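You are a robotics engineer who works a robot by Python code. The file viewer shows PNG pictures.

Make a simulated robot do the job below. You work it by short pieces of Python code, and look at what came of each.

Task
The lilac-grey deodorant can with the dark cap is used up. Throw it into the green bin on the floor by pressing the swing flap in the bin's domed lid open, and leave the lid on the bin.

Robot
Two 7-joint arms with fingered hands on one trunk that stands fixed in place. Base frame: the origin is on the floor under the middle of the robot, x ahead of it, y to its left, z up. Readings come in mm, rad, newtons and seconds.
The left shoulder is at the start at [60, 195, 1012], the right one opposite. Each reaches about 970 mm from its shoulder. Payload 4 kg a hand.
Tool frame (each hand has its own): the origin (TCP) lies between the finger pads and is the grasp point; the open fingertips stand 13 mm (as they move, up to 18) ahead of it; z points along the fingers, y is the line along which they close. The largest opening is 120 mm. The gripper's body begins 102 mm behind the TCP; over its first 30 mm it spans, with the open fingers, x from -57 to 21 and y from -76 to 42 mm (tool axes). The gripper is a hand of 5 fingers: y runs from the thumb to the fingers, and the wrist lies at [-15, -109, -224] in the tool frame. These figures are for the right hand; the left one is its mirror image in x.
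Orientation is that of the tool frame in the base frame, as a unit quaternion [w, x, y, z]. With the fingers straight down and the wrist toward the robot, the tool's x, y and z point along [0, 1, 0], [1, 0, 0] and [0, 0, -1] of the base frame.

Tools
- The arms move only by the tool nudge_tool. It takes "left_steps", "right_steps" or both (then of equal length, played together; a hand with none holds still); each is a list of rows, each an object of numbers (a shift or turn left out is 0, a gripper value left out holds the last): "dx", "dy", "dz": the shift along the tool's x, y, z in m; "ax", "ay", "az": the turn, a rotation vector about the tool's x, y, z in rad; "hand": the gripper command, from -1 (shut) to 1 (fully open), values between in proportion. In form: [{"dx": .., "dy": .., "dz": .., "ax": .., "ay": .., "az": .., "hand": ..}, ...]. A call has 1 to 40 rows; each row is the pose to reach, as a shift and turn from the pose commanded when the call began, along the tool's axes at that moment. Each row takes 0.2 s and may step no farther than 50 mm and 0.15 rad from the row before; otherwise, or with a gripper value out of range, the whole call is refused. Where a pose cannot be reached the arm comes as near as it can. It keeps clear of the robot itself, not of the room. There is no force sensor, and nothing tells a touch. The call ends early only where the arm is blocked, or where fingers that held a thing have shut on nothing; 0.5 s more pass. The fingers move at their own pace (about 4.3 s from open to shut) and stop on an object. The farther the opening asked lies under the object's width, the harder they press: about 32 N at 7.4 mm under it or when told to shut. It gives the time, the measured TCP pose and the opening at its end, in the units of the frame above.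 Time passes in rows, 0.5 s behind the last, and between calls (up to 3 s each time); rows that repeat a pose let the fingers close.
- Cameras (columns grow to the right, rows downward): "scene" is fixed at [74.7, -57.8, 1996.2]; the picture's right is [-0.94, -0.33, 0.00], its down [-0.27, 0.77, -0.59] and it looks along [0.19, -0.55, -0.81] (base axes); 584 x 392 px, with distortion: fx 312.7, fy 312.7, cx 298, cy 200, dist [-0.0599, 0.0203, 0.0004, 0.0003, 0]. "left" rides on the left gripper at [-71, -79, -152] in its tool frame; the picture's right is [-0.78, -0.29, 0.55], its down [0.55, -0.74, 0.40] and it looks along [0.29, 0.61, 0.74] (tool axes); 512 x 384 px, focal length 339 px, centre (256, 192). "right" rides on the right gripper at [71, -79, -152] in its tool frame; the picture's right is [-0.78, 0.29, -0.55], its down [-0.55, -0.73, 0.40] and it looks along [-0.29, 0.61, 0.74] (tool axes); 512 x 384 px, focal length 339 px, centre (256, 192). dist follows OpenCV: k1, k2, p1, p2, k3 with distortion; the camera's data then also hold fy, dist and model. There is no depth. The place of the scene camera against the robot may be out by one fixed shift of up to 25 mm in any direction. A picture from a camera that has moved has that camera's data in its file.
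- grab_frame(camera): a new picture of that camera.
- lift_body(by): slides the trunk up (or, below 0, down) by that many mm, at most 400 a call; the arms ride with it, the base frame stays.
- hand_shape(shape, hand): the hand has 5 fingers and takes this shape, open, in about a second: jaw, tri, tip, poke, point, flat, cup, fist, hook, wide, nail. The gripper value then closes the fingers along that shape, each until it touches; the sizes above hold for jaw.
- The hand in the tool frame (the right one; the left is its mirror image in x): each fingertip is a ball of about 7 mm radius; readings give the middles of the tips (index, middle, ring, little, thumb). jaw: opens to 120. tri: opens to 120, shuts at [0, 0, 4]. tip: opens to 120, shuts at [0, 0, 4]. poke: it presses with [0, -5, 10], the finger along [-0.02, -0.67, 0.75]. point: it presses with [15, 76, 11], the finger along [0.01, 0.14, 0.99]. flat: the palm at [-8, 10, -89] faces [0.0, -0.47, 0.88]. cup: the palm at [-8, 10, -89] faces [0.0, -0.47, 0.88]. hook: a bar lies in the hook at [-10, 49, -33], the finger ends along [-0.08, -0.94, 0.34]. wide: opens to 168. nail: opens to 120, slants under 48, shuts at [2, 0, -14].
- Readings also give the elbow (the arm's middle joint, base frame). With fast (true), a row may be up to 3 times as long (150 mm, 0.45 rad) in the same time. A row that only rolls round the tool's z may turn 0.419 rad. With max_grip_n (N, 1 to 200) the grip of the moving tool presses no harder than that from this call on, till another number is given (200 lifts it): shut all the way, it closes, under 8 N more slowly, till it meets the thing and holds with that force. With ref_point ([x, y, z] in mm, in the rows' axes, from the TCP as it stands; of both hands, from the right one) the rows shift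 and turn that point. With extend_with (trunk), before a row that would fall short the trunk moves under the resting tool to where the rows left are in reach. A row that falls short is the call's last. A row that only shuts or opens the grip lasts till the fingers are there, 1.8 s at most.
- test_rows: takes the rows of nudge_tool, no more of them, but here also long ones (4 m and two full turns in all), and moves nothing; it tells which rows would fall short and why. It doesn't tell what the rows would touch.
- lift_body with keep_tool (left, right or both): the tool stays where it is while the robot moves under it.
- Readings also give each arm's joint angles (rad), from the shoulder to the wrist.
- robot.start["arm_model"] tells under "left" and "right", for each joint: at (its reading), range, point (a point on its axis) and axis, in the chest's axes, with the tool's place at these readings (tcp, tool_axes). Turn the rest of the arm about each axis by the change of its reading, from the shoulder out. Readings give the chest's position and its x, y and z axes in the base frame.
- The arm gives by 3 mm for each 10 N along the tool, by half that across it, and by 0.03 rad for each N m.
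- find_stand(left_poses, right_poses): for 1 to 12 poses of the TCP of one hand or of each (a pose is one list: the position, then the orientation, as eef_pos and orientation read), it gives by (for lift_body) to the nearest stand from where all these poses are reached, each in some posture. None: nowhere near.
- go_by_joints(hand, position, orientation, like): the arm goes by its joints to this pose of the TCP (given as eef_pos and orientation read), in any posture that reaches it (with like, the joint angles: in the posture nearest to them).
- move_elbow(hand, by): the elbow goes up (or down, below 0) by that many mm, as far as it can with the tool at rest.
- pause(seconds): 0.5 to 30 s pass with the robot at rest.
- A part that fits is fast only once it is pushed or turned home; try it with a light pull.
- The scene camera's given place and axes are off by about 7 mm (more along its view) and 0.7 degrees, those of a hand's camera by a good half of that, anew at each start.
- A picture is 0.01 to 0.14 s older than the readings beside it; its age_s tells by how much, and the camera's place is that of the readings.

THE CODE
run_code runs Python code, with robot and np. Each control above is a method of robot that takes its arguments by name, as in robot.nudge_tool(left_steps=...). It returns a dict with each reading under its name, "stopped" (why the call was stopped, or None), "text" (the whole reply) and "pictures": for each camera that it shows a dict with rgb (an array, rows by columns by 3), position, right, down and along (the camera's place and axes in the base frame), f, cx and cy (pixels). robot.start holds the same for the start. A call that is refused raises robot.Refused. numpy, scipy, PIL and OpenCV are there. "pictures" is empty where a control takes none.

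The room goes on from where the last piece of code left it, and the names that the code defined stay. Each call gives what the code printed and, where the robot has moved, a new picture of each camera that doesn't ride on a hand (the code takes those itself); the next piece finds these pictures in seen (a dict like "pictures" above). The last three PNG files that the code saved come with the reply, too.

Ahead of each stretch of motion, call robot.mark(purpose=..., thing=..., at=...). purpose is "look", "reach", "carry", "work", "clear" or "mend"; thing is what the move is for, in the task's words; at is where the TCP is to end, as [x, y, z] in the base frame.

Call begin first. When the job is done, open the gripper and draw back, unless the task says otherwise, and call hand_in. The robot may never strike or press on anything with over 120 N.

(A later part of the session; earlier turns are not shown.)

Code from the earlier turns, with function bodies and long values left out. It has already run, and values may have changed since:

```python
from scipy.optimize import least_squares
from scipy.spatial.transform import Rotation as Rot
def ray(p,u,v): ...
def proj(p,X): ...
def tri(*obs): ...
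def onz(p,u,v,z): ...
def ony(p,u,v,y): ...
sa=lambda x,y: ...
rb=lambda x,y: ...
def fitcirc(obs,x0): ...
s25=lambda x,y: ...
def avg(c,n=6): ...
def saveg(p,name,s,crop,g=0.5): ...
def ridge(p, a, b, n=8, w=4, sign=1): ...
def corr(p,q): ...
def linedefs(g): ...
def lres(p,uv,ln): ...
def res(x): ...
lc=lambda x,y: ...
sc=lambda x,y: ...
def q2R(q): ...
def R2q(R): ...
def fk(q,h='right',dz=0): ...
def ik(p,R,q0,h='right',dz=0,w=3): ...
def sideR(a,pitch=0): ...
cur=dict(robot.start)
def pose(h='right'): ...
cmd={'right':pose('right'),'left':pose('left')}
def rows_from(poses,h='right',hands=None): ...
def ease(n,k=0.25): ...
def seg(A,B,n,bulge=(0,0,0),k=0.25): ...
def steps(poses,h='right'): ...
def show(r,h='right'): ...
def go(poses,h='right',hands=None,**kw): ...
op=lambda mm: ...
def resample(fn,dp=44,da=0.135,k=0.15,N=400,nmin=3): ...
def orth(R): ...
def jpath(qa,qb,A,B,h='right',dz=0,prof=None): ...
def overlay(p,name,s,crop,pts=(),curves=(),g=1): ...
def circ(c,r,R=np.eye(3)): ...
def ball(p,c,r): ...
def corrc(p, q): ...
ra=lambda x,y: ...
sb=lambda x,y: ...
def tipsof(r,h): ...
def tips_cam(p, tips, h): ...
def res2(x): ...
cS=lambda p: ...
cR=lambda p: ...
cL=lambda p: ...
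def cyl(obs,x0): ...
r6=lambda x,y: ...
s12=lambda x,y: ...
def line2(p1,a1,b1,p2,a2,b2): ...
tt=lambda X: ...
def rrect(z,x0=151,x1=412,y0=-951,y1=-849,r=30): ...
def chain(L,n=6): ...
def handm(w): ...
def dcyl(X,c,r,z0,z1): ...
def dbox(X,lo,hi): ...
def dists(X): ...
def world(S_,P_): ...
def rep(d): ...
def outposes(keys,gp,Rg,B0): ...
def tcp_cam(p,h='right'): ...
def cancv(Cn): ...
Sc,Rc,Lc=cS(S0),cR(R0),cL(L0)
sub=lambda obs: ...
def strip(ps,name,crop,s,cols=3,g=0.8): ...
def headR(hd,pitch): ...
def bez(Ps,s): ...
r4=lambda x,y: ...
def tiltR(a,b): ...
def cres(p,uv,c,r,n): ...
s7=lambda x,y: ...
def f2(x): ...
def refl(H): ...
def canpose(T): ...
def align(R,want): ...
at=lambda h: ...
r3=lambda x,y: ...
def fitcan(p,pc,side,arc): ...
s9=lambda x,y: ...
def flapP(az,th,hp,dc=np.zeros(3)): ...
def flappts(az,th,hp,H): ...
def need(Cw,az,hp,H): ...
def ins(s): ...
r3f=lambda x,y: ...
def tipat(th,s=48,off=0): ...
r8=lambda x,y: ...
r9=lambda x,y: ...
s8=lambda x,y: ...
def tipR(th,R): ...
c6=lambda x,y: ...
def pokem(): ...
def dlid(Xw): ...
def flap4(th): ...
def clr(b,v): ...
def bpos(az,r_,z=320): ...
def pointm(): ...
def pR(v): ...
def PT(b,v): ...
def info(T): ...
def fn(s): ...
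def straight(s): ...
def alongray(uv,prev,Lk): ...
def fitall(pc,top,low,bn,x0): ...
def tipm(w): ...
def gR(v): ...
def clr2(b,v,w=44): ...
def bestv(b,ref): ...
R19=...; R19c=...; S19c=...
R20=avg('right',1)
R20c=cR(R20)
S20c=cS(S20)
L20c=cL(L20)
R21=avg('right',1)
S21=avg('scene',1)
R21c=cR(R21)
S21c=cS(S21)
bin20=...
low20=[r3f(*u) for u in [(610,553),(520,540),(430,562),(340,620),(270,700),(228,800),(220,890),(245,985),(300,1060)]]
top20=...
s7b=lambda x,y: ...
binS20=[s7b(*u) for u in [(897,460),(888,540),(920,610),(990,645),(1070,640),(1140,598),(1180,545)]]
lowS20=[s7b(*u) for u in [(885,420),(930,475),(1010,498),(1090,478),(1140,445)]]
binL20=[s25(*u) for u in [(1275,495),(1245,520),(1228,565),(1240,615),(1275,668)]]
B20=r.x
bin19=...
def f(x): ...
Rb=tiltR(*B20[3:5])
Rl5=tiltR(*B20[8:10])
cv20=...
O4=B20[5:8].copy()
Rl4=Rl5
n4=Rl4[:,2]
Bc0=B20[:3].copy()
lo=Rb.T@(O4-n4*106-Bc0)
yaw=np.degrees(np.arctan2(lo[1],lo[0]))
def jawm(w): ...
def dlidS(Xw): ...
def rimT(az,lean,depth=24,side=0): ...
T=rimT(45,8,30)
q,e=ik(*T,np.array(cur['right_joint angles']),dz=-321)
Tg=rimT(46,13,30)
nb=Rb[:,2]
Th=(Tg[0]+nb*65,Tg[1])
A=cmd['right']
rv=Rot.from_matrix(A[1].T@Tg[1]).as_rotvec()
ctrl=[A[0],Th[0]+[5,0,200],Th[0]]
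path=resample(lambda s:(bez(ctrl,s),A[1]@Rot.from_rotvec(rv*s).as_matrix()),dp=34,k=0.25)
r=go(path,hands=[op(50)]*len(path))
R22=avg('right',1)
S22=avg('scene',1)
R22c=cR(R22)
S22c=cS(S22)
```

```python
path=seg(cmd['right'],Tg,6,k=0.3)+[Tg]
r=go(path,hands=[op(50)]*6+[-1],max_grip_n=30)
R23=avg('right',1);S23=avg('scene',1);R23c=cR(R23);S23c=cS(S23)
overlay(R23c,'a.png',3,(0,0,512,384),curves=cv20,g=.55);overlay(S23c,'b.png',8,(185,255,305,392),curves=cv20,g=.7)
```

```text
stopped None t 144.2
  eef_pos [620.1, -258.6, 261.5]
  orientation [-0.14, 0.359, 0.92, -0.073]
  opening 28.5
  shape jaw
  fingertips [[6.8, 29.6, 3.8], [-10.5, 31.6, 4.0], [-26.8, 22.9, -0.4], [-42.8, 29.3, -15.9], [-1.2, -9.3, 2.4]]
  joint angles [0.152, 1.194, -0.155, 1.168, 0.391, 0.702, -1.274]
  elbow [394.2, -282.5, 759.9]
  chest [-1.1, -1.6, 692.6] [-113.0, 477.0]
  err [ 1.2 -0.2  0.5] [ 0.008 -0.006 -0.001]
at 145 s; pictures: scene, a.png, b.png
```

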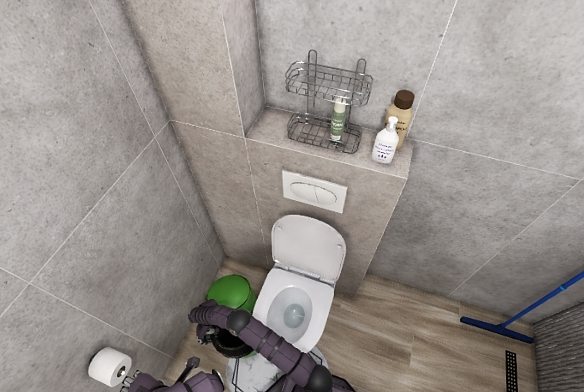

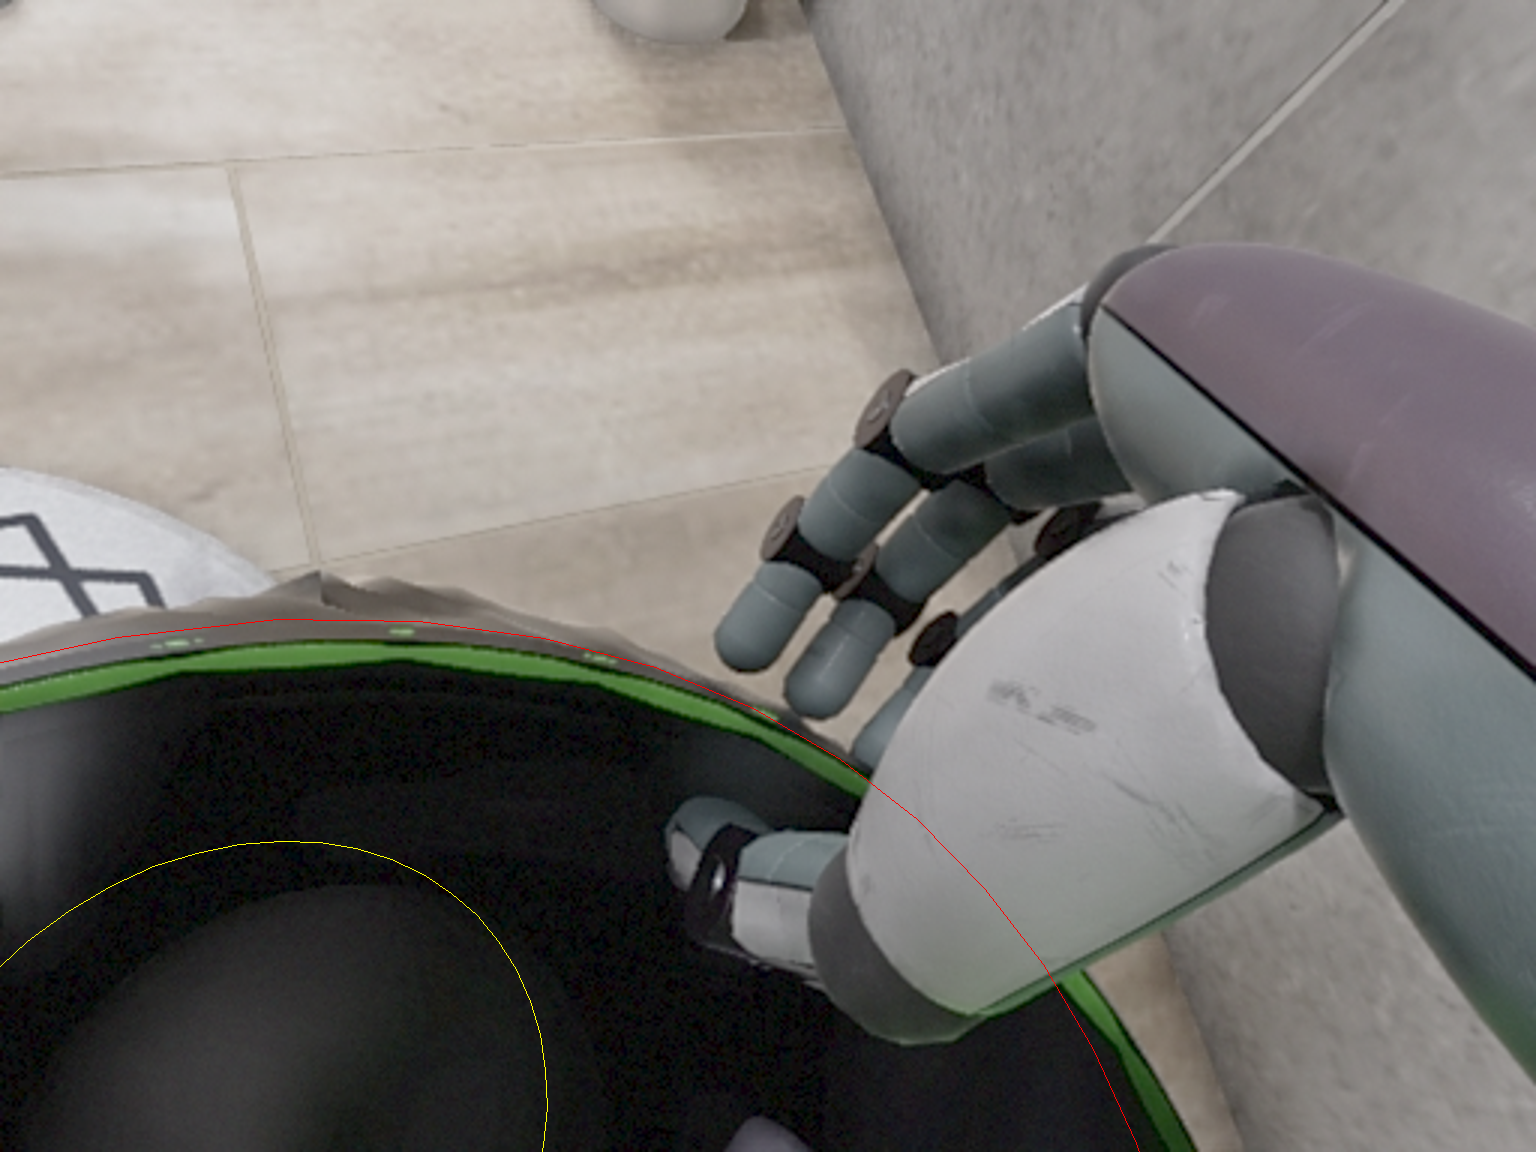

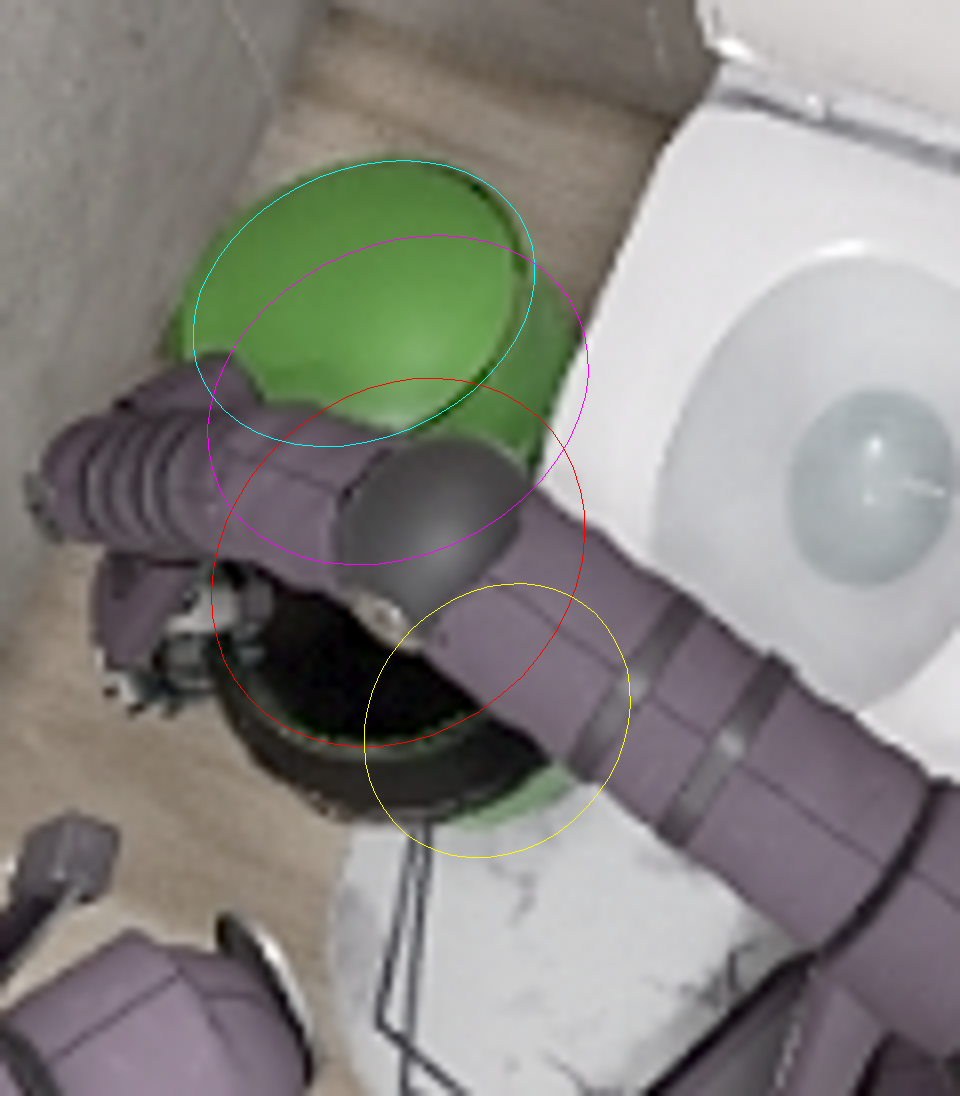

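```python
s8b=lambda x,y:(185+x/8-.5,255+y/8-.5)
lo_t=np.array([56,-105,-3.]);Rl_t=Rb.T@Rl5;top_t=Rb.T@(B20[5:8]-Bc0)
def asm(x): return x[:3],tiltR(*x[3:5])@Rot.from_rotvec([0,0,x[5]]).as_matrix()
def asmcv(x):
    c,R=asm(x);Rl_=R@Rl_t;t=c+R@top_t
    return [circ(c,124.5,R),circ(c-R[:,2]*281,100,R),circ(t,114.5,Rl_),circ(t-Rl_[:,2]*106,132.5,Rl_)]
def fitasm(ob,x0):
    def f(x):
        c,R=asm(x);Rl_=R@Rl_t;t=c+R@top_t;n=R[:,2];m=Rl_[:,2]
        D={'rim':(c,124.5,n),'base':(c-n*281,100,n),'bot':(c-n*269,95,n),'top':(t,114.5,m),'low':(t-m*106,132.5,m)}
        return [cres(p,u,*D[k])*w for p,k,us,w in ob for u in us]+[(c[2]-281*n[2]-100*np.hypot(n[0],n[1]))/5]
    r=least_squares(f,x0);x=r.x;c,R=asm(x);print('rim',c.round(),'base',(c-R[:,2]*281).round(),'tilt',np.degrees(x[3:5]).round(1),'lid az',round(yaw+np.degrees(x[5]),1),'lid low',(c+R@lo_t).round(),'rms',np.std(r.fun).round(1));return x
X23=fitasm([(R23c,'rim',[r3f(*u) for u in [(10,697),(200,660),(400,652),(600,677),(760,733),(860,788),(1085,985),(1175,1140)]],1),(R23c,'bot',[r3f(*u) for u in [(130,975),(250,903),(380,884)]],.5),
 (S23c,'rim',[s8b(*u) for u in [(260,705),(330,745),(420,745),(470,725)]],.3),(S23c,'base',[s8b(480,828),s8b(550,800)],.3),(S23c,'top',[s8b(*u) for u in [(465,170),(520,255),(500,345),(440,415),(178,325)]],.3)],[*B20[:5],0])
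Xend=np.array([654,-383,281,0,0,np.radians(-80-yaw)])
c0,Rb0=asm(X23);g_t=(Rb0.T@(cmd['right'][0]-c0),Rb0.T@cmd['right'][1])
def handfor(x,lift=0):
    c,R=asm(x);n=R[:,2];c=np.array([c[0],c[1],281*n[2]+100*np.hypot(n[0],n[1])+lift]);return c+R@g_t[0],R@g_t[1]
lift0=cmd['right'][0][2]-handfor(X23)[0][2];print('lift0',lift0)
def drag(s):
    x=X23+(Xend-X23)*np.array([s,s**2,s,min(1,s*1.4),min(1,s*1.4),s]);return handfor(x,lift0*(1-s)+3*np.sin(np.pi*s))
print([drag(s)[0].round().tolist() for s in (0,.3,.6,1)],world(jawm(60),drag(1))[:,0].max())
q=np.array(cur['right_joint angles'])
for s in (.3,.6,1): q,e=ik(*drag(s),q,dz=-321);print(q.round(2),e)
robot.mark(purpose='mend',thing='green bin',at=drag(1)[0].round().tolist())
r=go([drag(0.3*s) for s in ease(6,.3)])
R24=avg('right',1);S24=avg('scene',1);R24c=cR(R24);S24c=cS(S24)
s=.3;Xp=X23+(Xend-X23)*np.array([s,s**2,s,min(1,s*1.4),min(1,s*1.4),s])
overlay(R24c,'a.png',3,(0,0,512,384),curves=asmcv(Xp),g=.55);overlay(S24c,'b.png',8,(185,255,305,392),curves=asmcv(Xp),g=.7)
```

```text
rim [ 539. -354.  296.] base [ 514. -332.   17.] tilt [4.4 5. ] lid az -56.1 lid low [ 604. -452.  280.] rms 0.6
lift0 5.26232686962328
[[619.0, -258.0, 261.0], [666.0, -273.0, 257.0], [711.0, -295.0, 252.0], [768.0, -332.0, 246.0]] 847.0599033224164
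[ 0.14  1.28 -0.2   0.99  0.37  0.71 -1.12] 0.02275376871832061
[ 0.15  1.39 -0.23  0.75  0.33  0.74 -0.96] 0.03955749519168302
[ 0.43  1.66  0.99  0.38 -1.15  0.93 -0.48] 6.4306654330575945
stopped None t 146.4
  eef_pos [665.6, -272.7, 258.6]
  orientation [-0.126, 0.42, 0.895, -0.078]
  opening 29.9
  shape jaw
  fingertips [[5.8, 31.1, 4.1], [-11.8, 30.2, 5.5], [-27.3, 25.0, -0.2], [-42.8, 29.3, -15.9], [0.5, -9.5, 2.8]]
  joint angles [0.143, 1.283, -0.192, 0.979, 0.368, 0.712, -1.115]
  elbow [402.4, -270.2, 729.8]
  chest [-1.2, -1.6, 692.7] [-113.0, 477.0]
  err [-0.1  0.6  1.6] [ 0.009 -0.002 -0.003]
at 147 s; pictures: scene, a.png, b.png
```

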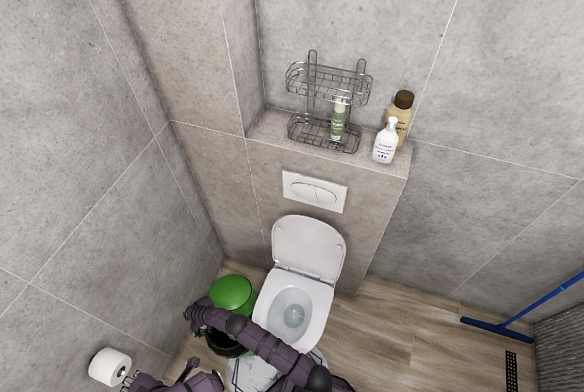

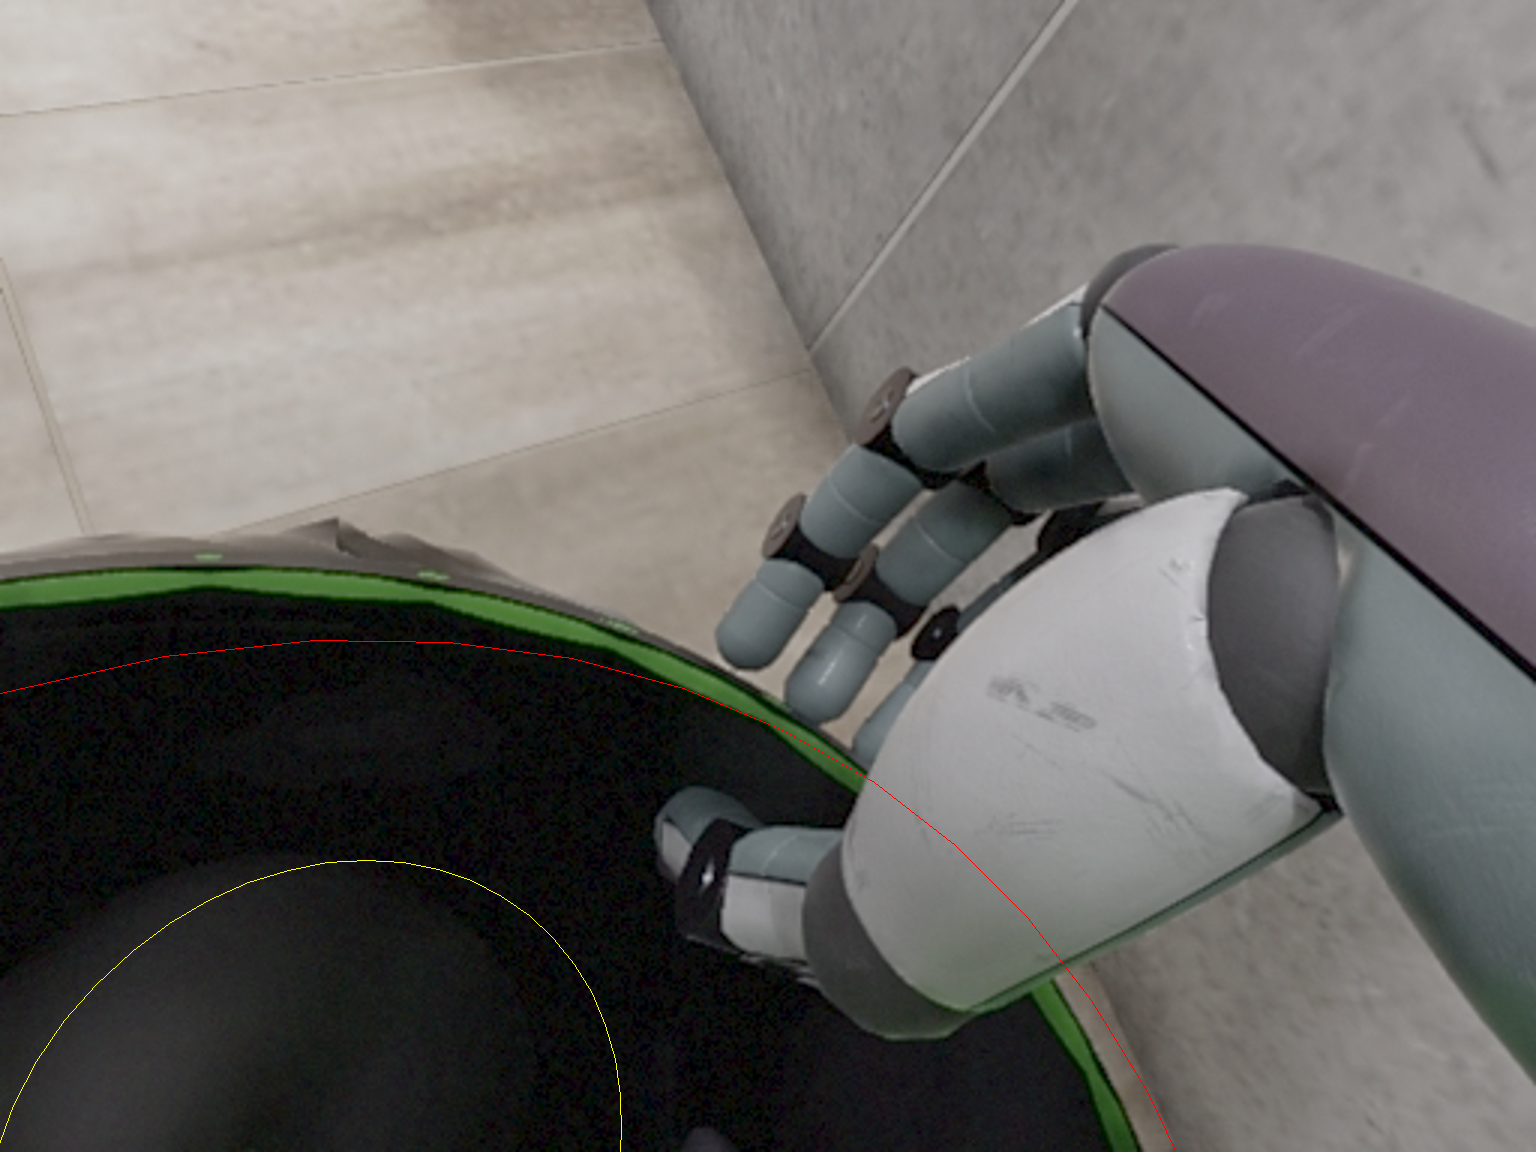

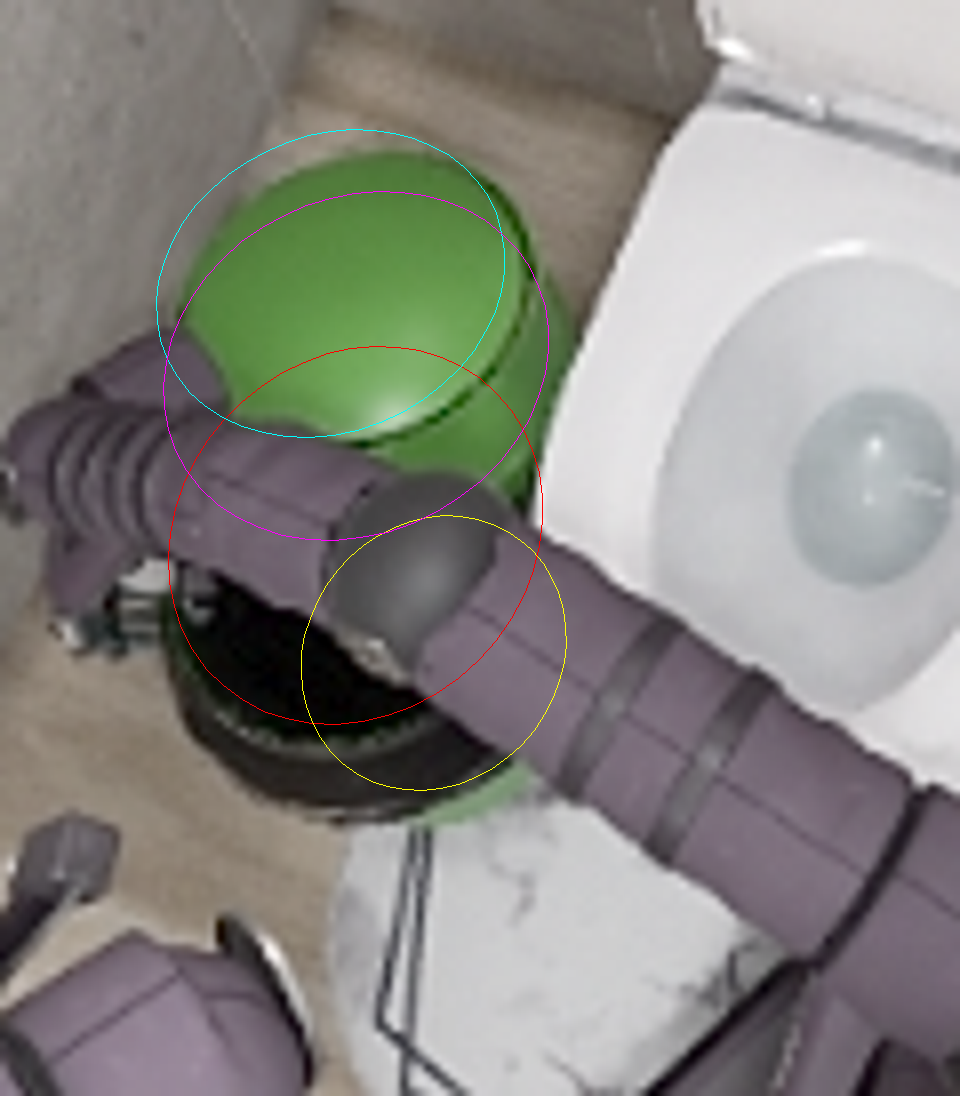

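```python
X24=fitasm([(R24c,'rim',[r3f(*u) for u in [(10,596),(210,578),(430,594),(610,640),(760,715),(855,780),(1045,992),(1120,1145)]],1),(R24c,'bot',[r3f(*u) for u in [(100,905),(230,857)]],.3),
 (S24c,'rim',[s8b(*u) for u in [(180,635),(230,710),(320,748),(400,728)]],.3),(S24c,'base',[s8b(440,825),s8b(515,790)],.3),(S24c,'top',[s8b(*u) for u in [(495,190),(530,270),(495,365),(420,428),(350,443),(185,305)]],.3),(S24c,'low',[s8b(510,497),s8b(574,330)],.3)],Xp)
P_=pose()[0];c,R=asm(X24);pa=np.degrees(np.arctan2(*(P_-c)[1::-1]));la=yaw+np.degrees(X24[5]);print('pinch az',pa,np.hypot(*(P_-c)[:2]))
def sim(pts,L,off):
    th=pa;p=P_[:2].copy()
    for q_ in pts:
        for k in range(20):
            d=(np.array(q_)-p)/(20-k);a=np.radians(th+off);th+=np.degrees((-np.sin(a)*d[0]+np.cos(a)*d[1])/L);p+=d
    cc=p-125*np.array([np.cos(np.radians(th)),np.sin(np.radians(th))]);l_=la+th-pa;lc_=cc+119*np.array([np.cos(np.radians(l_)),np.sin(np.radians(l_))])
    return (cc-[655,-385]).round(),(lc_-[676,-502]).round(),round(l_+80)
for pts in ([(768,-332)],[(775,-360)],[(790,-290),(775,-355)],[(800,-280),(765,-350)]): print(pts,sim(pts,190,15),sim(pts,260,15))
```

```text
rim [ 565. -347.  294.] base [ 542. -325.   15.] tilt [4.3 4.9] lid az -70.1 lid low [ 605. -458.  279.] rms 0.5
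pinch az 36.46327606299916 124.49156571668246
[(768, -332)] (array([-12.,  43.]), array([-58.,  44.]), -22) (array([-9., 27.]), array([-39.,  25.]), -14)
[(775, -360)] (array([-5., 31.]), array([-65.,  35.]), -29) (array([-4., 10.]), array([-45.,  10.]), -20)
[(790, -290), (775, -355)] (array([-4., 47.]), array([-74.,  55.]), -34) (array([-5., 21.]), array([-51.,  22.]), -22)
[(800, -280), (765, -350)] (array([-14.,  50.]), array([-82.,  57.]), -33) (array([-14.,  23.]), array([-58.,  23.]), -21)
at 147 s; pictures: none, as the robot has not moved
```

```python
r=robot.lift_body(by=-100,keep_tool='right');cur.update(r);show(r)
A=(pose()[0],cmd['right'][1]);cmd['right']=A
c0,Rb0=asm(X24);Rup=tiltR(*X24[3:5]).T
zend=281+(Rb0.T@(A[0]-c0))[2]+1;print('zend',zend)
def drag2(s):
    k=min(1,s*1.3);return np.array([A[0][0]+(768-A[0][0])*s,A[0][1]+(-343-A[0][1])*s,A[0][2]+(zend-A[0][2])*k]),Rot.from_rotvec(Rot.from_matrix(Rup).as_rotvec()*k).as_matrix()@A[1]
path=[drag2(s) for s in ease(12,.25)]
t=robot.test_rows(right_steps=rows_from(path))['text'];print(t)
if t.startswith('every row'):
    robot.mark(purpose='mend',thing='green bin',at=path[-1][0].round().tolist())
    r=go([drag2(s*.6) for s in ease(8,.25)])
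    R25=avg('right',1);S25=avg('scene',1);R25c=cR(R25);S25c=cS(S25)
    overlay(R25c,'a.png',3,(0,0,512,384),g=.55);overlay(S25c,'b.png',8,(185,255,305,392),curves=asmcv(Xend),g=.7)
```

```text
stopped None t 150.1
  eef_pos [665.4, -272.7, 258.3]
  orientation [-0.124, 0.419, 0.896, -0.078]
  opening 29.5
  shape jaw
  fingertips [[6.2, 30.0, 4.2], [-11.6, 30.0, 4.1], [-27.1, 24.2, -0.5], [-41.9, 27.8, -14.9], [1.7, -9.9, 3.5]]
  joint angles [0.045, 1.073, -0.255, 1.129, 0.393, 0.78, -1.084]
  elbow [388.2, -263.0, 712.5]
  chest [-1.1, -2.1, 592.5] [-13.0, 577.0]
zend 249.26176390933642
every row is in reach
right fingertips at the last pose, as now bent (base frame): [[786.0, -321.0, 237.0], [796.0, -334.0, 235.0], [802.0, -350.0, 241.0], [818.0, -357.0, 254.0], [759.0, -349.0, 247.0]]
stopped None t 152.3
  eef_pos [728.6, -315.0, 252.0]
  orientation [-0.082, 0.425, 0.897, -0.09]
  opening 21.6
  shape jaw
  fingertips [[7.5, 27.3, 2.8], [-11.2, 24.1, 3.9], [-26.9, 18.2, -1.1], [-42.4, 25.4, -15.5], [-1.9, -3.0, 2.7]]
  joint angles [0.119, 1.239, -0.236, 0.766, 0.304, 0.888, -1.038]
  elbow [402.5, -266.9, 649.3]
  chest [-1.2, -2.1, 592.5] [-13.0, 577.0]
  err [ 1.6 -0.1  0.7] [ 0.008 -0.006  0.001]
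at 152 s; pictures: scene, a.png, b.png
```

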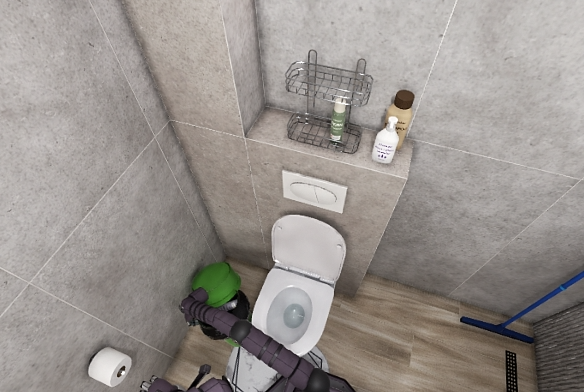

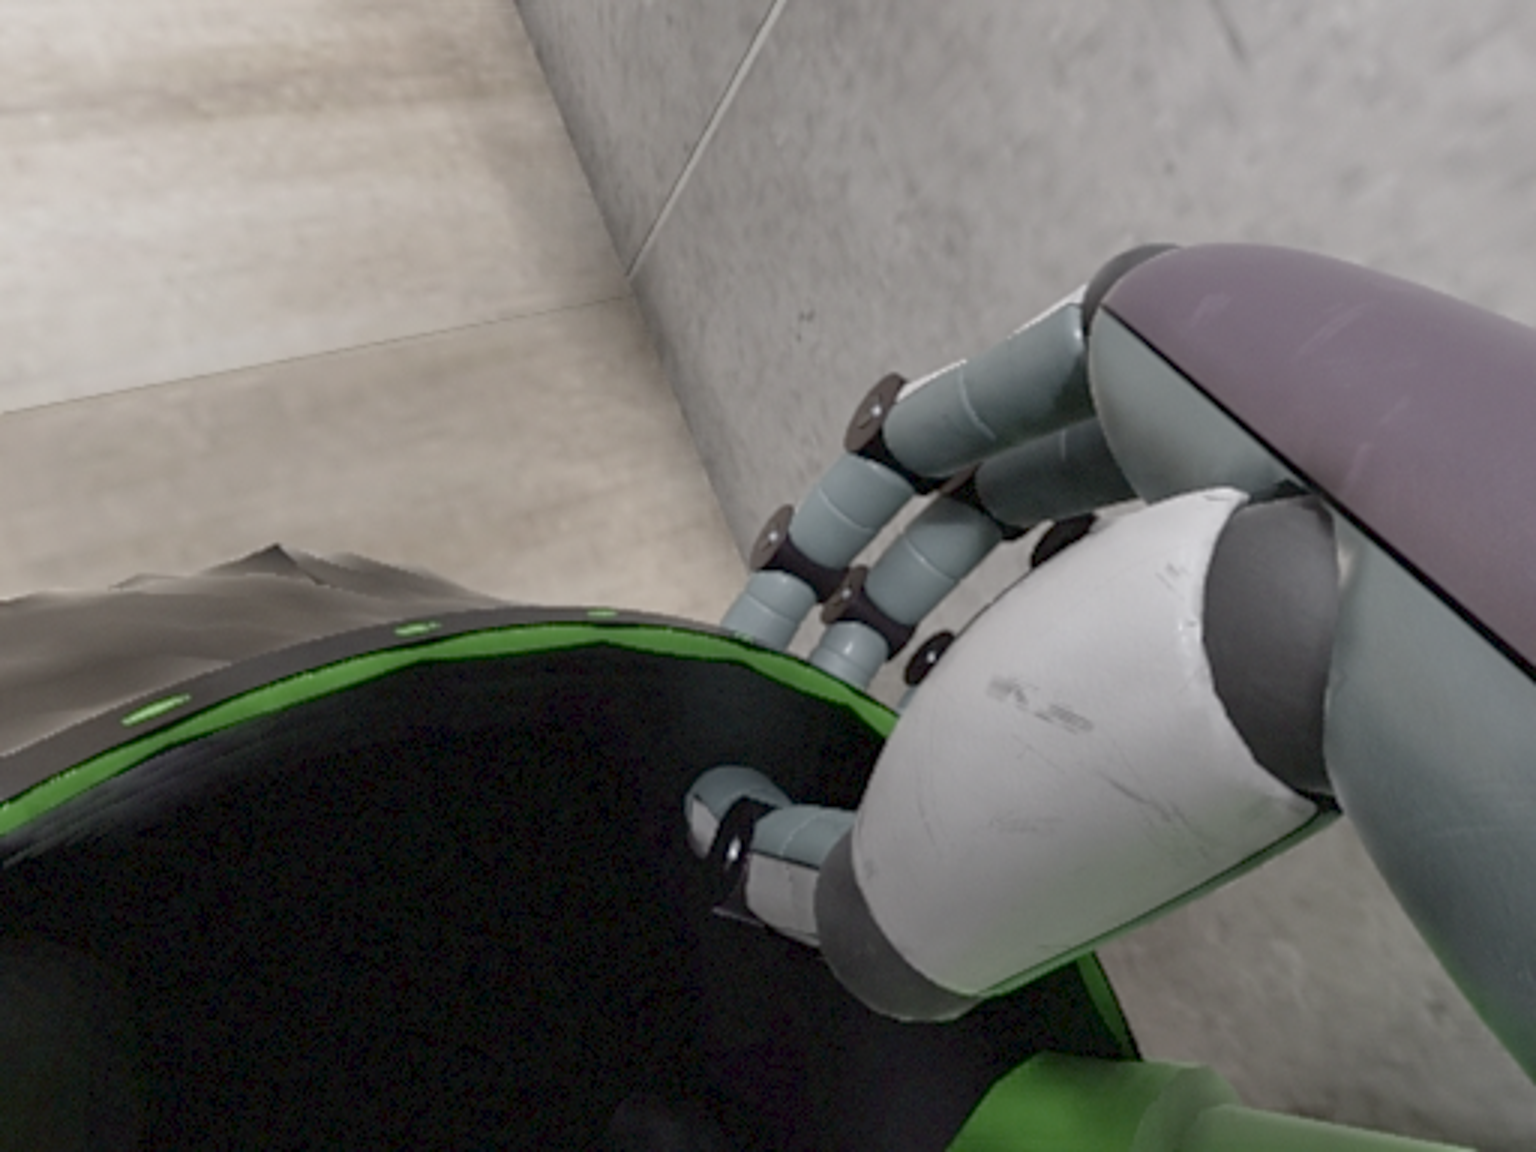

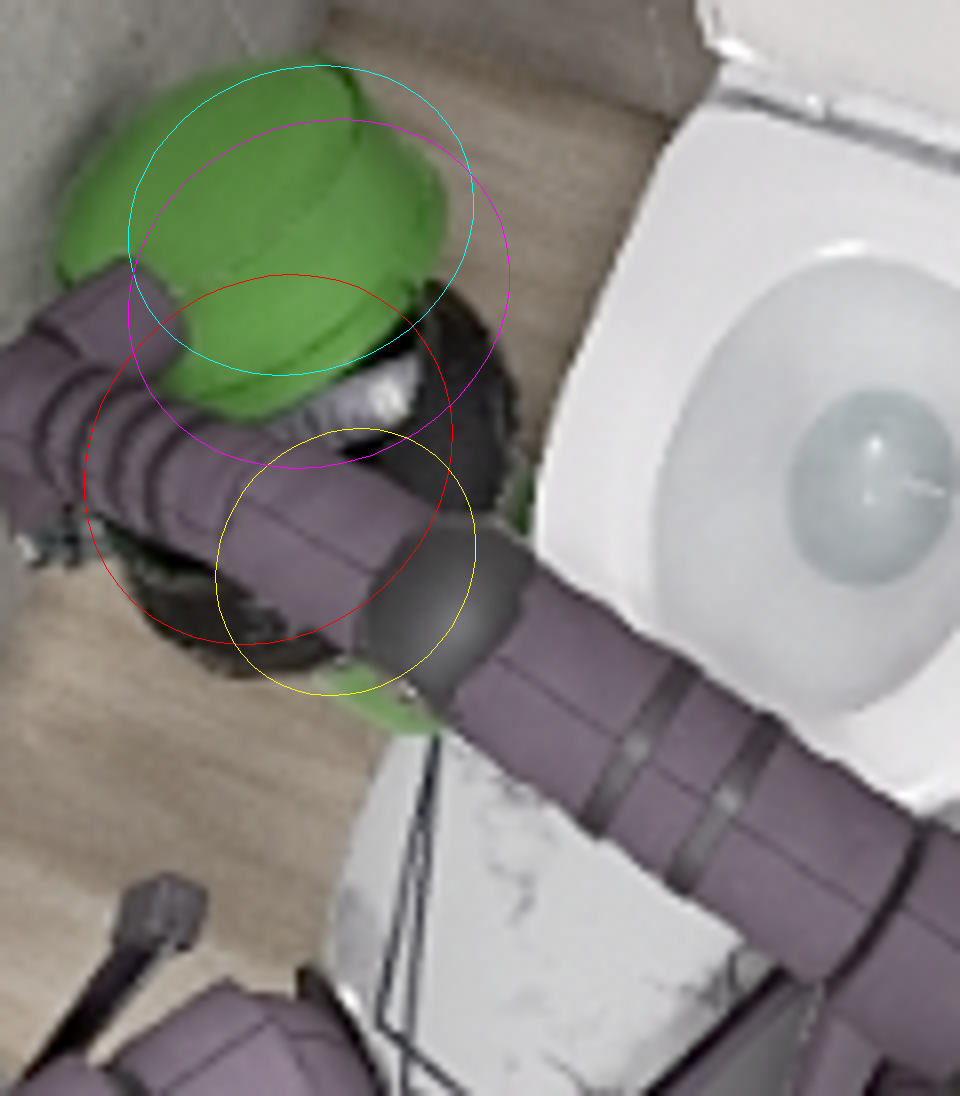

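```python
ob25=[(R25c,'rim',[r3f(*u) for u in [(10,815),(190,725),(410,652),(600,634),(750,657),(880,718),(1088,965),(1125,1050)]],1),
 (S25c,'rim',[s8b(*u) for u in [(425,300),(418,400),(115,535),(190,570)]],.3),(S25c,'base',[s8b(420,735),s8b(527,490)],.15),(S25c,'top',[s8b(*u) for u in [(335,68),(358,115),(325,185),(250,255),(62,268)]],.3),(S25c,'low',[s8b(*u) for u in [(445,215),(410,310),(340,375),(250,417)]],.3)]
X25=fitasm(ob25,[660,-420,295,.3,.3,0])
overlay(R25c,'a.png',3,(0,0,512,384),curves=asmcv(X25),g=.55);overlay(S25c,'b.png',8,(175,245,295,382),curves=asmcv(X25),g=.7)
print('lid max x',[c[:,0].max().round() for c in asmcv(X25)])
c,R=asm(X25);print('pinch in bin frame',R.T@(pose()[0]-c),'before',asm(X24)[1].T@(P_-X24[:3]))
bs=asmcv(X25)[1];print('low point',bs[bs[:,2].argmin()]);bs=asmcv(X24)[1];print(bs[bs[:,2].argmin()])
O4=c+R@top_t;Rl4=R@Rl_t;m=jawm(25);d=dlidS(world(m,pose()));print(d.min(),m[d.argmin()])
```

```text
rim [ 664. -409.  296.] base [ 559. -376.   37.] tilt [ 6.8 22.2] lid az -56.9 lid low [ 721. -506.  257.] rms 1.0
lid max x [np.float64(780.0), np.float64(651.0), np.float64(869.0), np.float64(843.0)]
pinch in bin frame [ 85.3341926   82.73031917 -26.73036502] before [ 91.66765767  85.48528771 -32.4232355 ]
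low point [ 646.30591535 -404.28208708   -2.16504811]
[ 619.71564763 -386.99710619    3.64289739]
31.163978279734685 [  0.   -40.85 -44.8   12.4 ]
at 152 s; pictures: a.png, b.png
```

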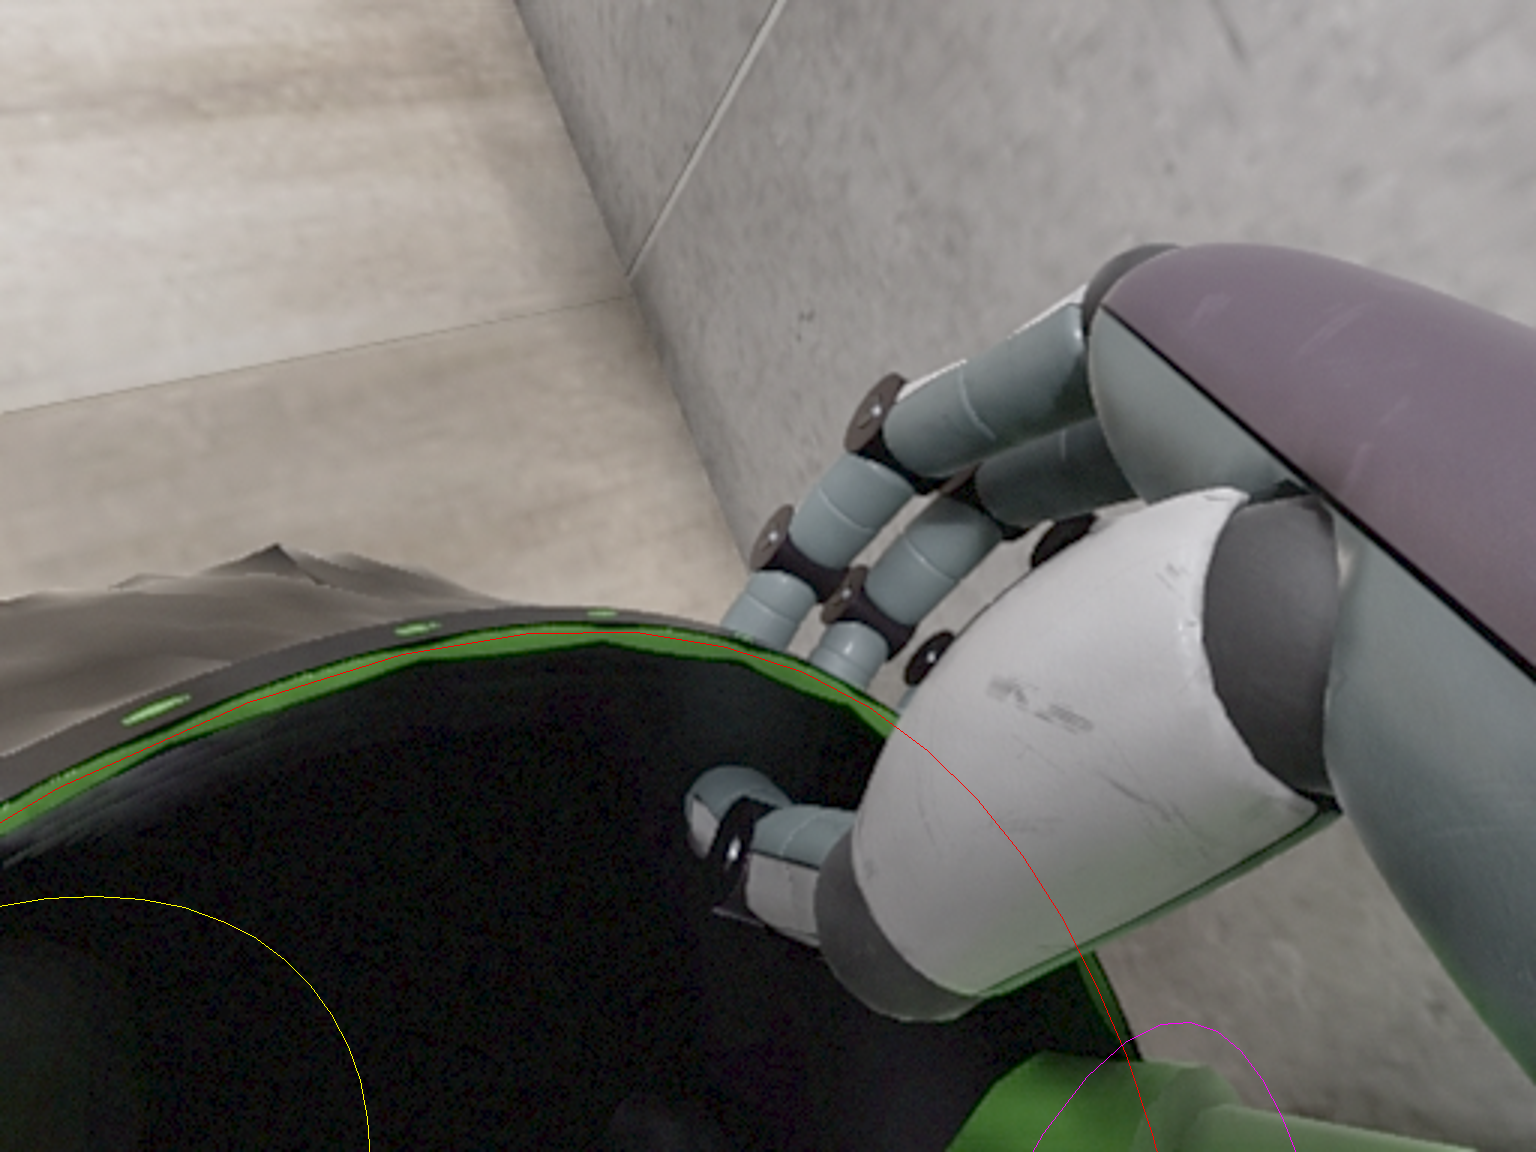

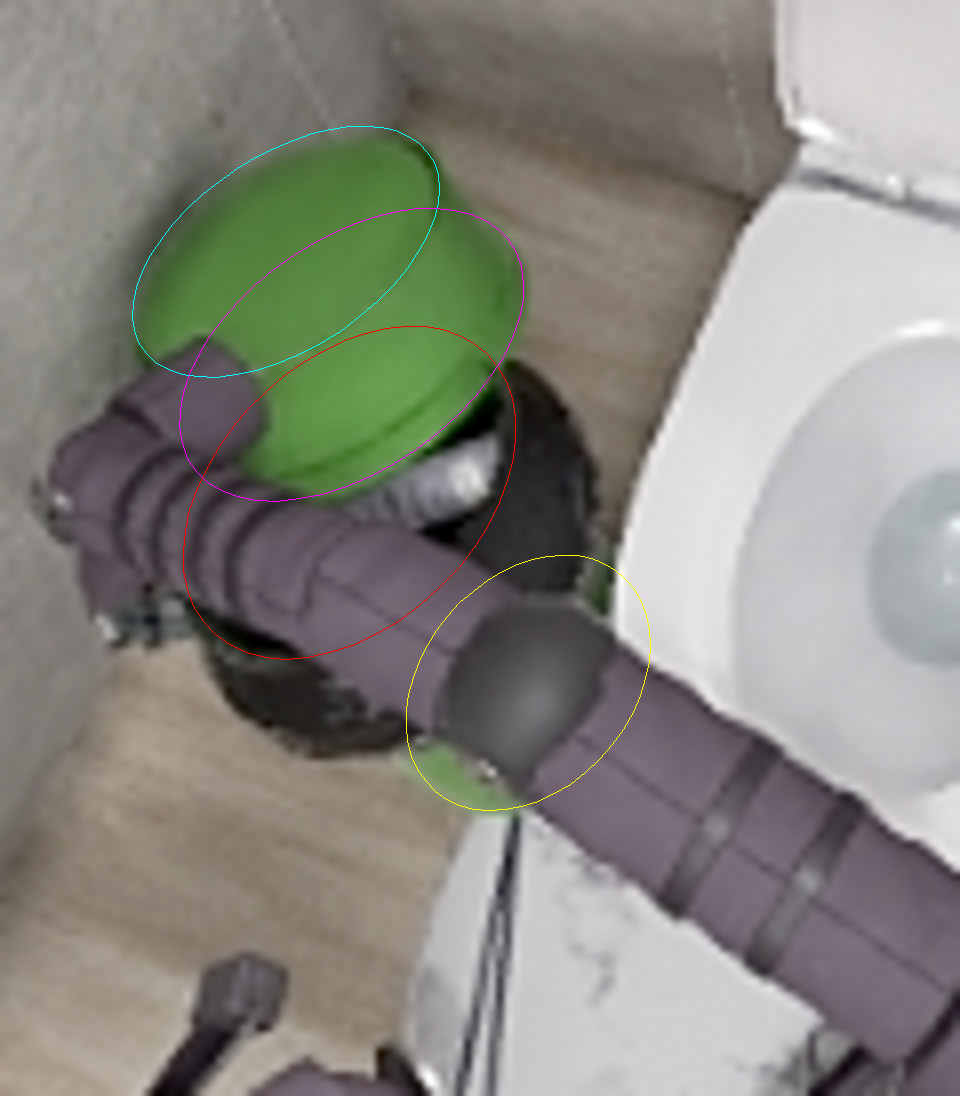

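```python
matp=np.array([onz(Sc,*s25(*u),8) for u in [(628,828),(590,865),(568,915),(570,960)]]+[onz(Rc,*s25(*u),8) for u in [(245,748),(200,695),(130,665),(60,665)]]);print(matp[:,:2].round().tolist())
mc_=least_squares(lambda x:np.hypot(*(matp[:,:2]-x[:2]).T)-x[2],[400,-230,200]).x;print(mc_)
def simbin(x0,P0,traj,par,Tend,release=None,dt=4e-4,log=()):
    n=len(par);m,e,h,mu,tau,mat=[par[:,i] for i in range(6)]
    c,R0_=asm(x0);u=lo_t/np.linalg.norm(lo_t);G=np.stack([e*u[0],e*u[1],h-281],1)/1000
    R=np.tile(R0_,(n,1,1));p=c/1000+G@R0_.T;v=np.zeros((n,3));w=np.zeros((n,3));I=m*0.125**2
    pts=np.vstack([circ([0,0,-281],100)[:-1:2],circ(top_t,116,Rl_t)[:-1:3]])/1000;loc=pts[None]-G[:,None];pl=(R0_.T@(P0-c))/1000-G
    ft=np.zeros((n,len(pts),3));tq=np.zeros((n,3));out=[];lg=list(log)+[Tend-2*dt];Rprev=traj(0)[1]
    for k in range(int(Tend/dt)):
        t=k*dt
        if k%25==0:
            Pa,Ra=traj(t);Pb,Rb_=traj(t+25*dt);vh=(Pb-Pa)/1000/(25*dt);wh=Rot.from_matrix(Rb_@Ra.T).as_rotvec()/(25*dt);Ph=Pa/1000
        Ph=Ph+vh*dt
        r=np.einsum('nij,nkj->nki',R,loc);X=p[:,None]+r;V=v[:,None]+np.cross(w[:,None],r)
        g=mat[:,None]/1000*np.clip((mc_[2]-np.hypot(X[...,0]*1000-mc_[0],X[...,1]*1000-mc_[1]))/12,0,1)
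        d=g-X[...,2];N=np.where(d>0,np.maximum(0,8000*d-25*V[...,2]),0)
        ft[...,:2]-=8000*V[...,:2]*dt;s=np.minimum(1,mu[:,None]*N/(np.linalg.norm(ft,axis=2)+1e-9));ft*=s[...,None]
        F=ft.copy();F[...,2]=N;dw=X[...,0]-.871;F[...,0]-=np.where(dw>0,np.maximum(0,8000*dw+25*V[...,0]),0)
        Fs=F.sum(1);Fs[:,2]-=m*9.81;M=np.cross(r,F).sum(1)-0.01*w
        if release is None or t<release:
            rp=np.einsum('nij,nj->ni',R,pl);Fp=3000*(Ph-p-rp)+30*(vh-v-np.cross(w,rp));tq+=8*(wh-w)*dt;tq*=np.minimum(1,tau/(np.linalg.norm(tq,axis=1)+1e-9))[:,None]
            Fs+=Fp;M+=np.cross(rp,Fp)+tq+0.03*(wh-w)
        v+=Fs/m[:,None]*dt;w+=M/I[:,None]*dt;p+=v*dt;R=Rot.from_rotvec(w*dt).as_matrix()@R
        if lg and t>=lg[0]:
            lg.pop(0);cc=(p-np.einsum('nij,nj->ni',R,G))*1000;nn=R[:,:,2];ax=np.cross([0,0,1.],nn);rv=ax/(np.linalg.norm(ax,axis=1)[:,None]+1e-12)*np.arccos(nn[:,2].clip(-1,1))[:,None]
            l=np.einsum('nji,nj->ni',Rot.from_rotvec(rv).as_matrix(),R@lo_t);out.append(np.c_[cc[:,:2],np.degrees(rv[:,:2]),np.degrees(np.arctan2(l[:,1],l[:,0]))])
    return out
def mktraj(keys):
    def tr(t):
        for (t0,p0,R0_),(t1,p1,R1_) in zip(keys,keys[1:]):
            if t<=t1:
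                s=(t-t0)/(t1-t0);s=s*s*(3-2*s);return np.array(p0)+(np.array(p1)-np.array(p0))*s,Rot.from_rotvec(Rot.from_matrix(R1_@R0_.T).as_rotvec()*s).as_matrix()@R0_
        return np.array(keys[-1][1],float),keys[-1][2]
    return tr
import time;t0=time.time()
rng=np.random.default_rng(1);n=240
par=np.c_[rng.uniform(.6,1.2,n),rng.uniform(15,65,n),rng.uniform(130,240,n),rng.uniform(.4,1.2,n),rng.uniform(.03,.45,n),rng.uniform(2,14,n)]
tr=mktraj([(0,*drag(0)),(.3,*drag(0)),(1.5,*drag(.3)),(2,*drag2(0)),(3.6,*drag2(.6))])
o=simbin(X23,drag(0)[0],tr,par,4.3,log=[1.95])
ob=[np.array([565,-347,4.3,4.9,-70]),np.array([664,-409,6.8,22.2,-57])]
err=sum((((a-b)/[8,8,2.5,2.5,4])**2).sum(1) for a,b in zip(o,ob));ix=np.argsort(err)
for i in ix[:14]: print(par[i].round(2),round(err[i]),o[0][i].round(),o[1][i].round())
print(time.time()-t0)
```

```text
[[503.0, -395.0], [554.0, -287.0], [555.0, -172.0], [510.0, -90.0], [515.0, -383.0], [557.0, -275.0], [549.0, -159.0], [502.0, -76.0]]
[ 313.89652512 -237.04377945  247.08863761]
[  0.92  46.12 210.67   0.59   0.04  10.19] 25 [ 562. -343.    7.    5.  -72.] [ 663. -421.   17.   27.  -56.]
[  1.07  58.72 165.21   0.93   0.12   2.24] 31 [ 565. -347.    7.    6.  -71.] [ 665. -423.   18.   29.  -54.]
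[  1.08  60.29 172.59   0.91   0.09   2.87] 31 [ 565. -347.    7.    6.  -71.] [ 665. -423.   18.   29.  -54.]
[  0.82  55.64 234.54   0.6    0.34   4.06] 32 [ 570. -353.    8.    8.  -67.] [ 648. -409.   18.   23.  -64.]
[  1.11  32.47 236.26   1.14   0.29   7.88] 32 [ 566. -349.    8.    6.  -69.] [ 644. -405.   18.   22.  -66.]
[  0.61  64.58 155.81   0.66   0.12   4.46] 33 [ 568. -351.    8.    7.  -69.] [ 665. -423.   18.   28.  -54.]
[  1.11  64.37 178.94   0.67   0.37   3.95] 34 [ 569. -353.    8.    8.  -68.] [ 646. -408.   18.   23.  -65.]
[  0.9   51.32 223.45   1.09   0.36   9.18] 34 [ 570. -353.    8.    8.  -67.] [ 646. -407.   18.   23.  -65.]
[  1.08  63.22 144.37   0.42   0.2   11.45] 34 [ 570. -353.    8.    8.  -67.] [ 649. -410.   19.   24.  -63.]
[  0.87  46.33 211.23   1.06   0.25   3.76] 34 [ 568. -351.    8.    7.  -69.] [ 644. -405.   18.   22.  -66.]
[  1.    60.19 148.48   0.82   0.07  10.78] 34 [ 568. -351.    8.    7.  -68.] [ 665. -423.   18.   29.  -54.]
[  0.61  62.35 199.92   0.94   0.23   6.05] 34 [ 570. -353.    8.    8.  -67.] [ 647. -408.   18.   23.  -64.]
[  0.95  48.78 229.64   0.52   0.27   5.48] 35 [ 568. -351.    8.    7.  -69.] [ 665. -423.   18.   29.  -54.]
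[  1.11  41.67 235.28   1.14   0.24   5.76] 35 [ 568. -351.    8.    7.  -69.] [ 666. -424.   18.   29.  -54.]
11.603614807128906
at 152 s; pictures: none, as the robot has not moved
```

```python
R26=avg('right',1);S26=avg('scene',1);R26c=cR(R26);S26c=cS(S26)
overlay(R26c,'a.png',3,(0,0,512,384),curves=asmcv(X25),g=.55);overlay(S26c,'b.png',8,(185,255,305,392),curves=asmcv(X25),g=.7)
good=par[ix[:60]];print(good.mean(0),good.min(0))
P25,Rh=cmd['right']
rz=lambda a:Rot.from_rotvec([0,0,np.radians(a)]).as_matrix()
def summ(o):
    for a in o: print('   med',np.median(a,0).round(),'p10',np.percentile(a,10,0).round(),'p90',np.percentile(a,90,0).round())
for back in ([640,-290,257],[635,-265,257],[610,-290,262]):
    o=simbin(X25,P25,mktraj([(0,P25,Rh),(1.6,back,Rh)]),good,2.2,log=[.8]);print(back);summ(o)
```

```text
[  0.91705694  52.98621904 198.3860231    0.85685923   0.25133239   8.38692373] [  0.61003369  32.46921794 134.93793228   0.41899663   0.03788181   2.24316177]
[640, -290, 257]
   med [ 619. -397.    4.   14.  -55.] p10 [ 617. -399.    3.   13.  -56.] p90 [ 622. -395.    4.   14.  -53.]
   med [ 566. -382.    1.    3.  -57.] p10 [ 562. -385.    1.    2.  -59.] p90 [ 570. -378.    2.    4.  -54.]
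[635, -265, 257]
   med [ 618. -386.    1.   14.  -53.] p10 [ 615. -388.    1.   13.  -55.] p90 [ 622. -384.    1.   14.  -51.]
   med [ 570. -363.    1.    3.  -51.] p10 [ 561. -368.    1.    1.  -56.] p90 [ 580. -358.    2.    5.  -47.]
[610, -290, 262]
   med [ 601. -397.    4.   10.  -55.] p10 [ 599. -400.    3.   10.  -56.] p90 [ 606. -395.    4.   11.  -52.]
   med [ 551. -391.    3.    2.  -48.] p10 [ 544. -393.    3.    0.  -51.] p90 [ 556. -388.    5.    4.  -47.]
at 152 s; pictures: a.png, b.png
```

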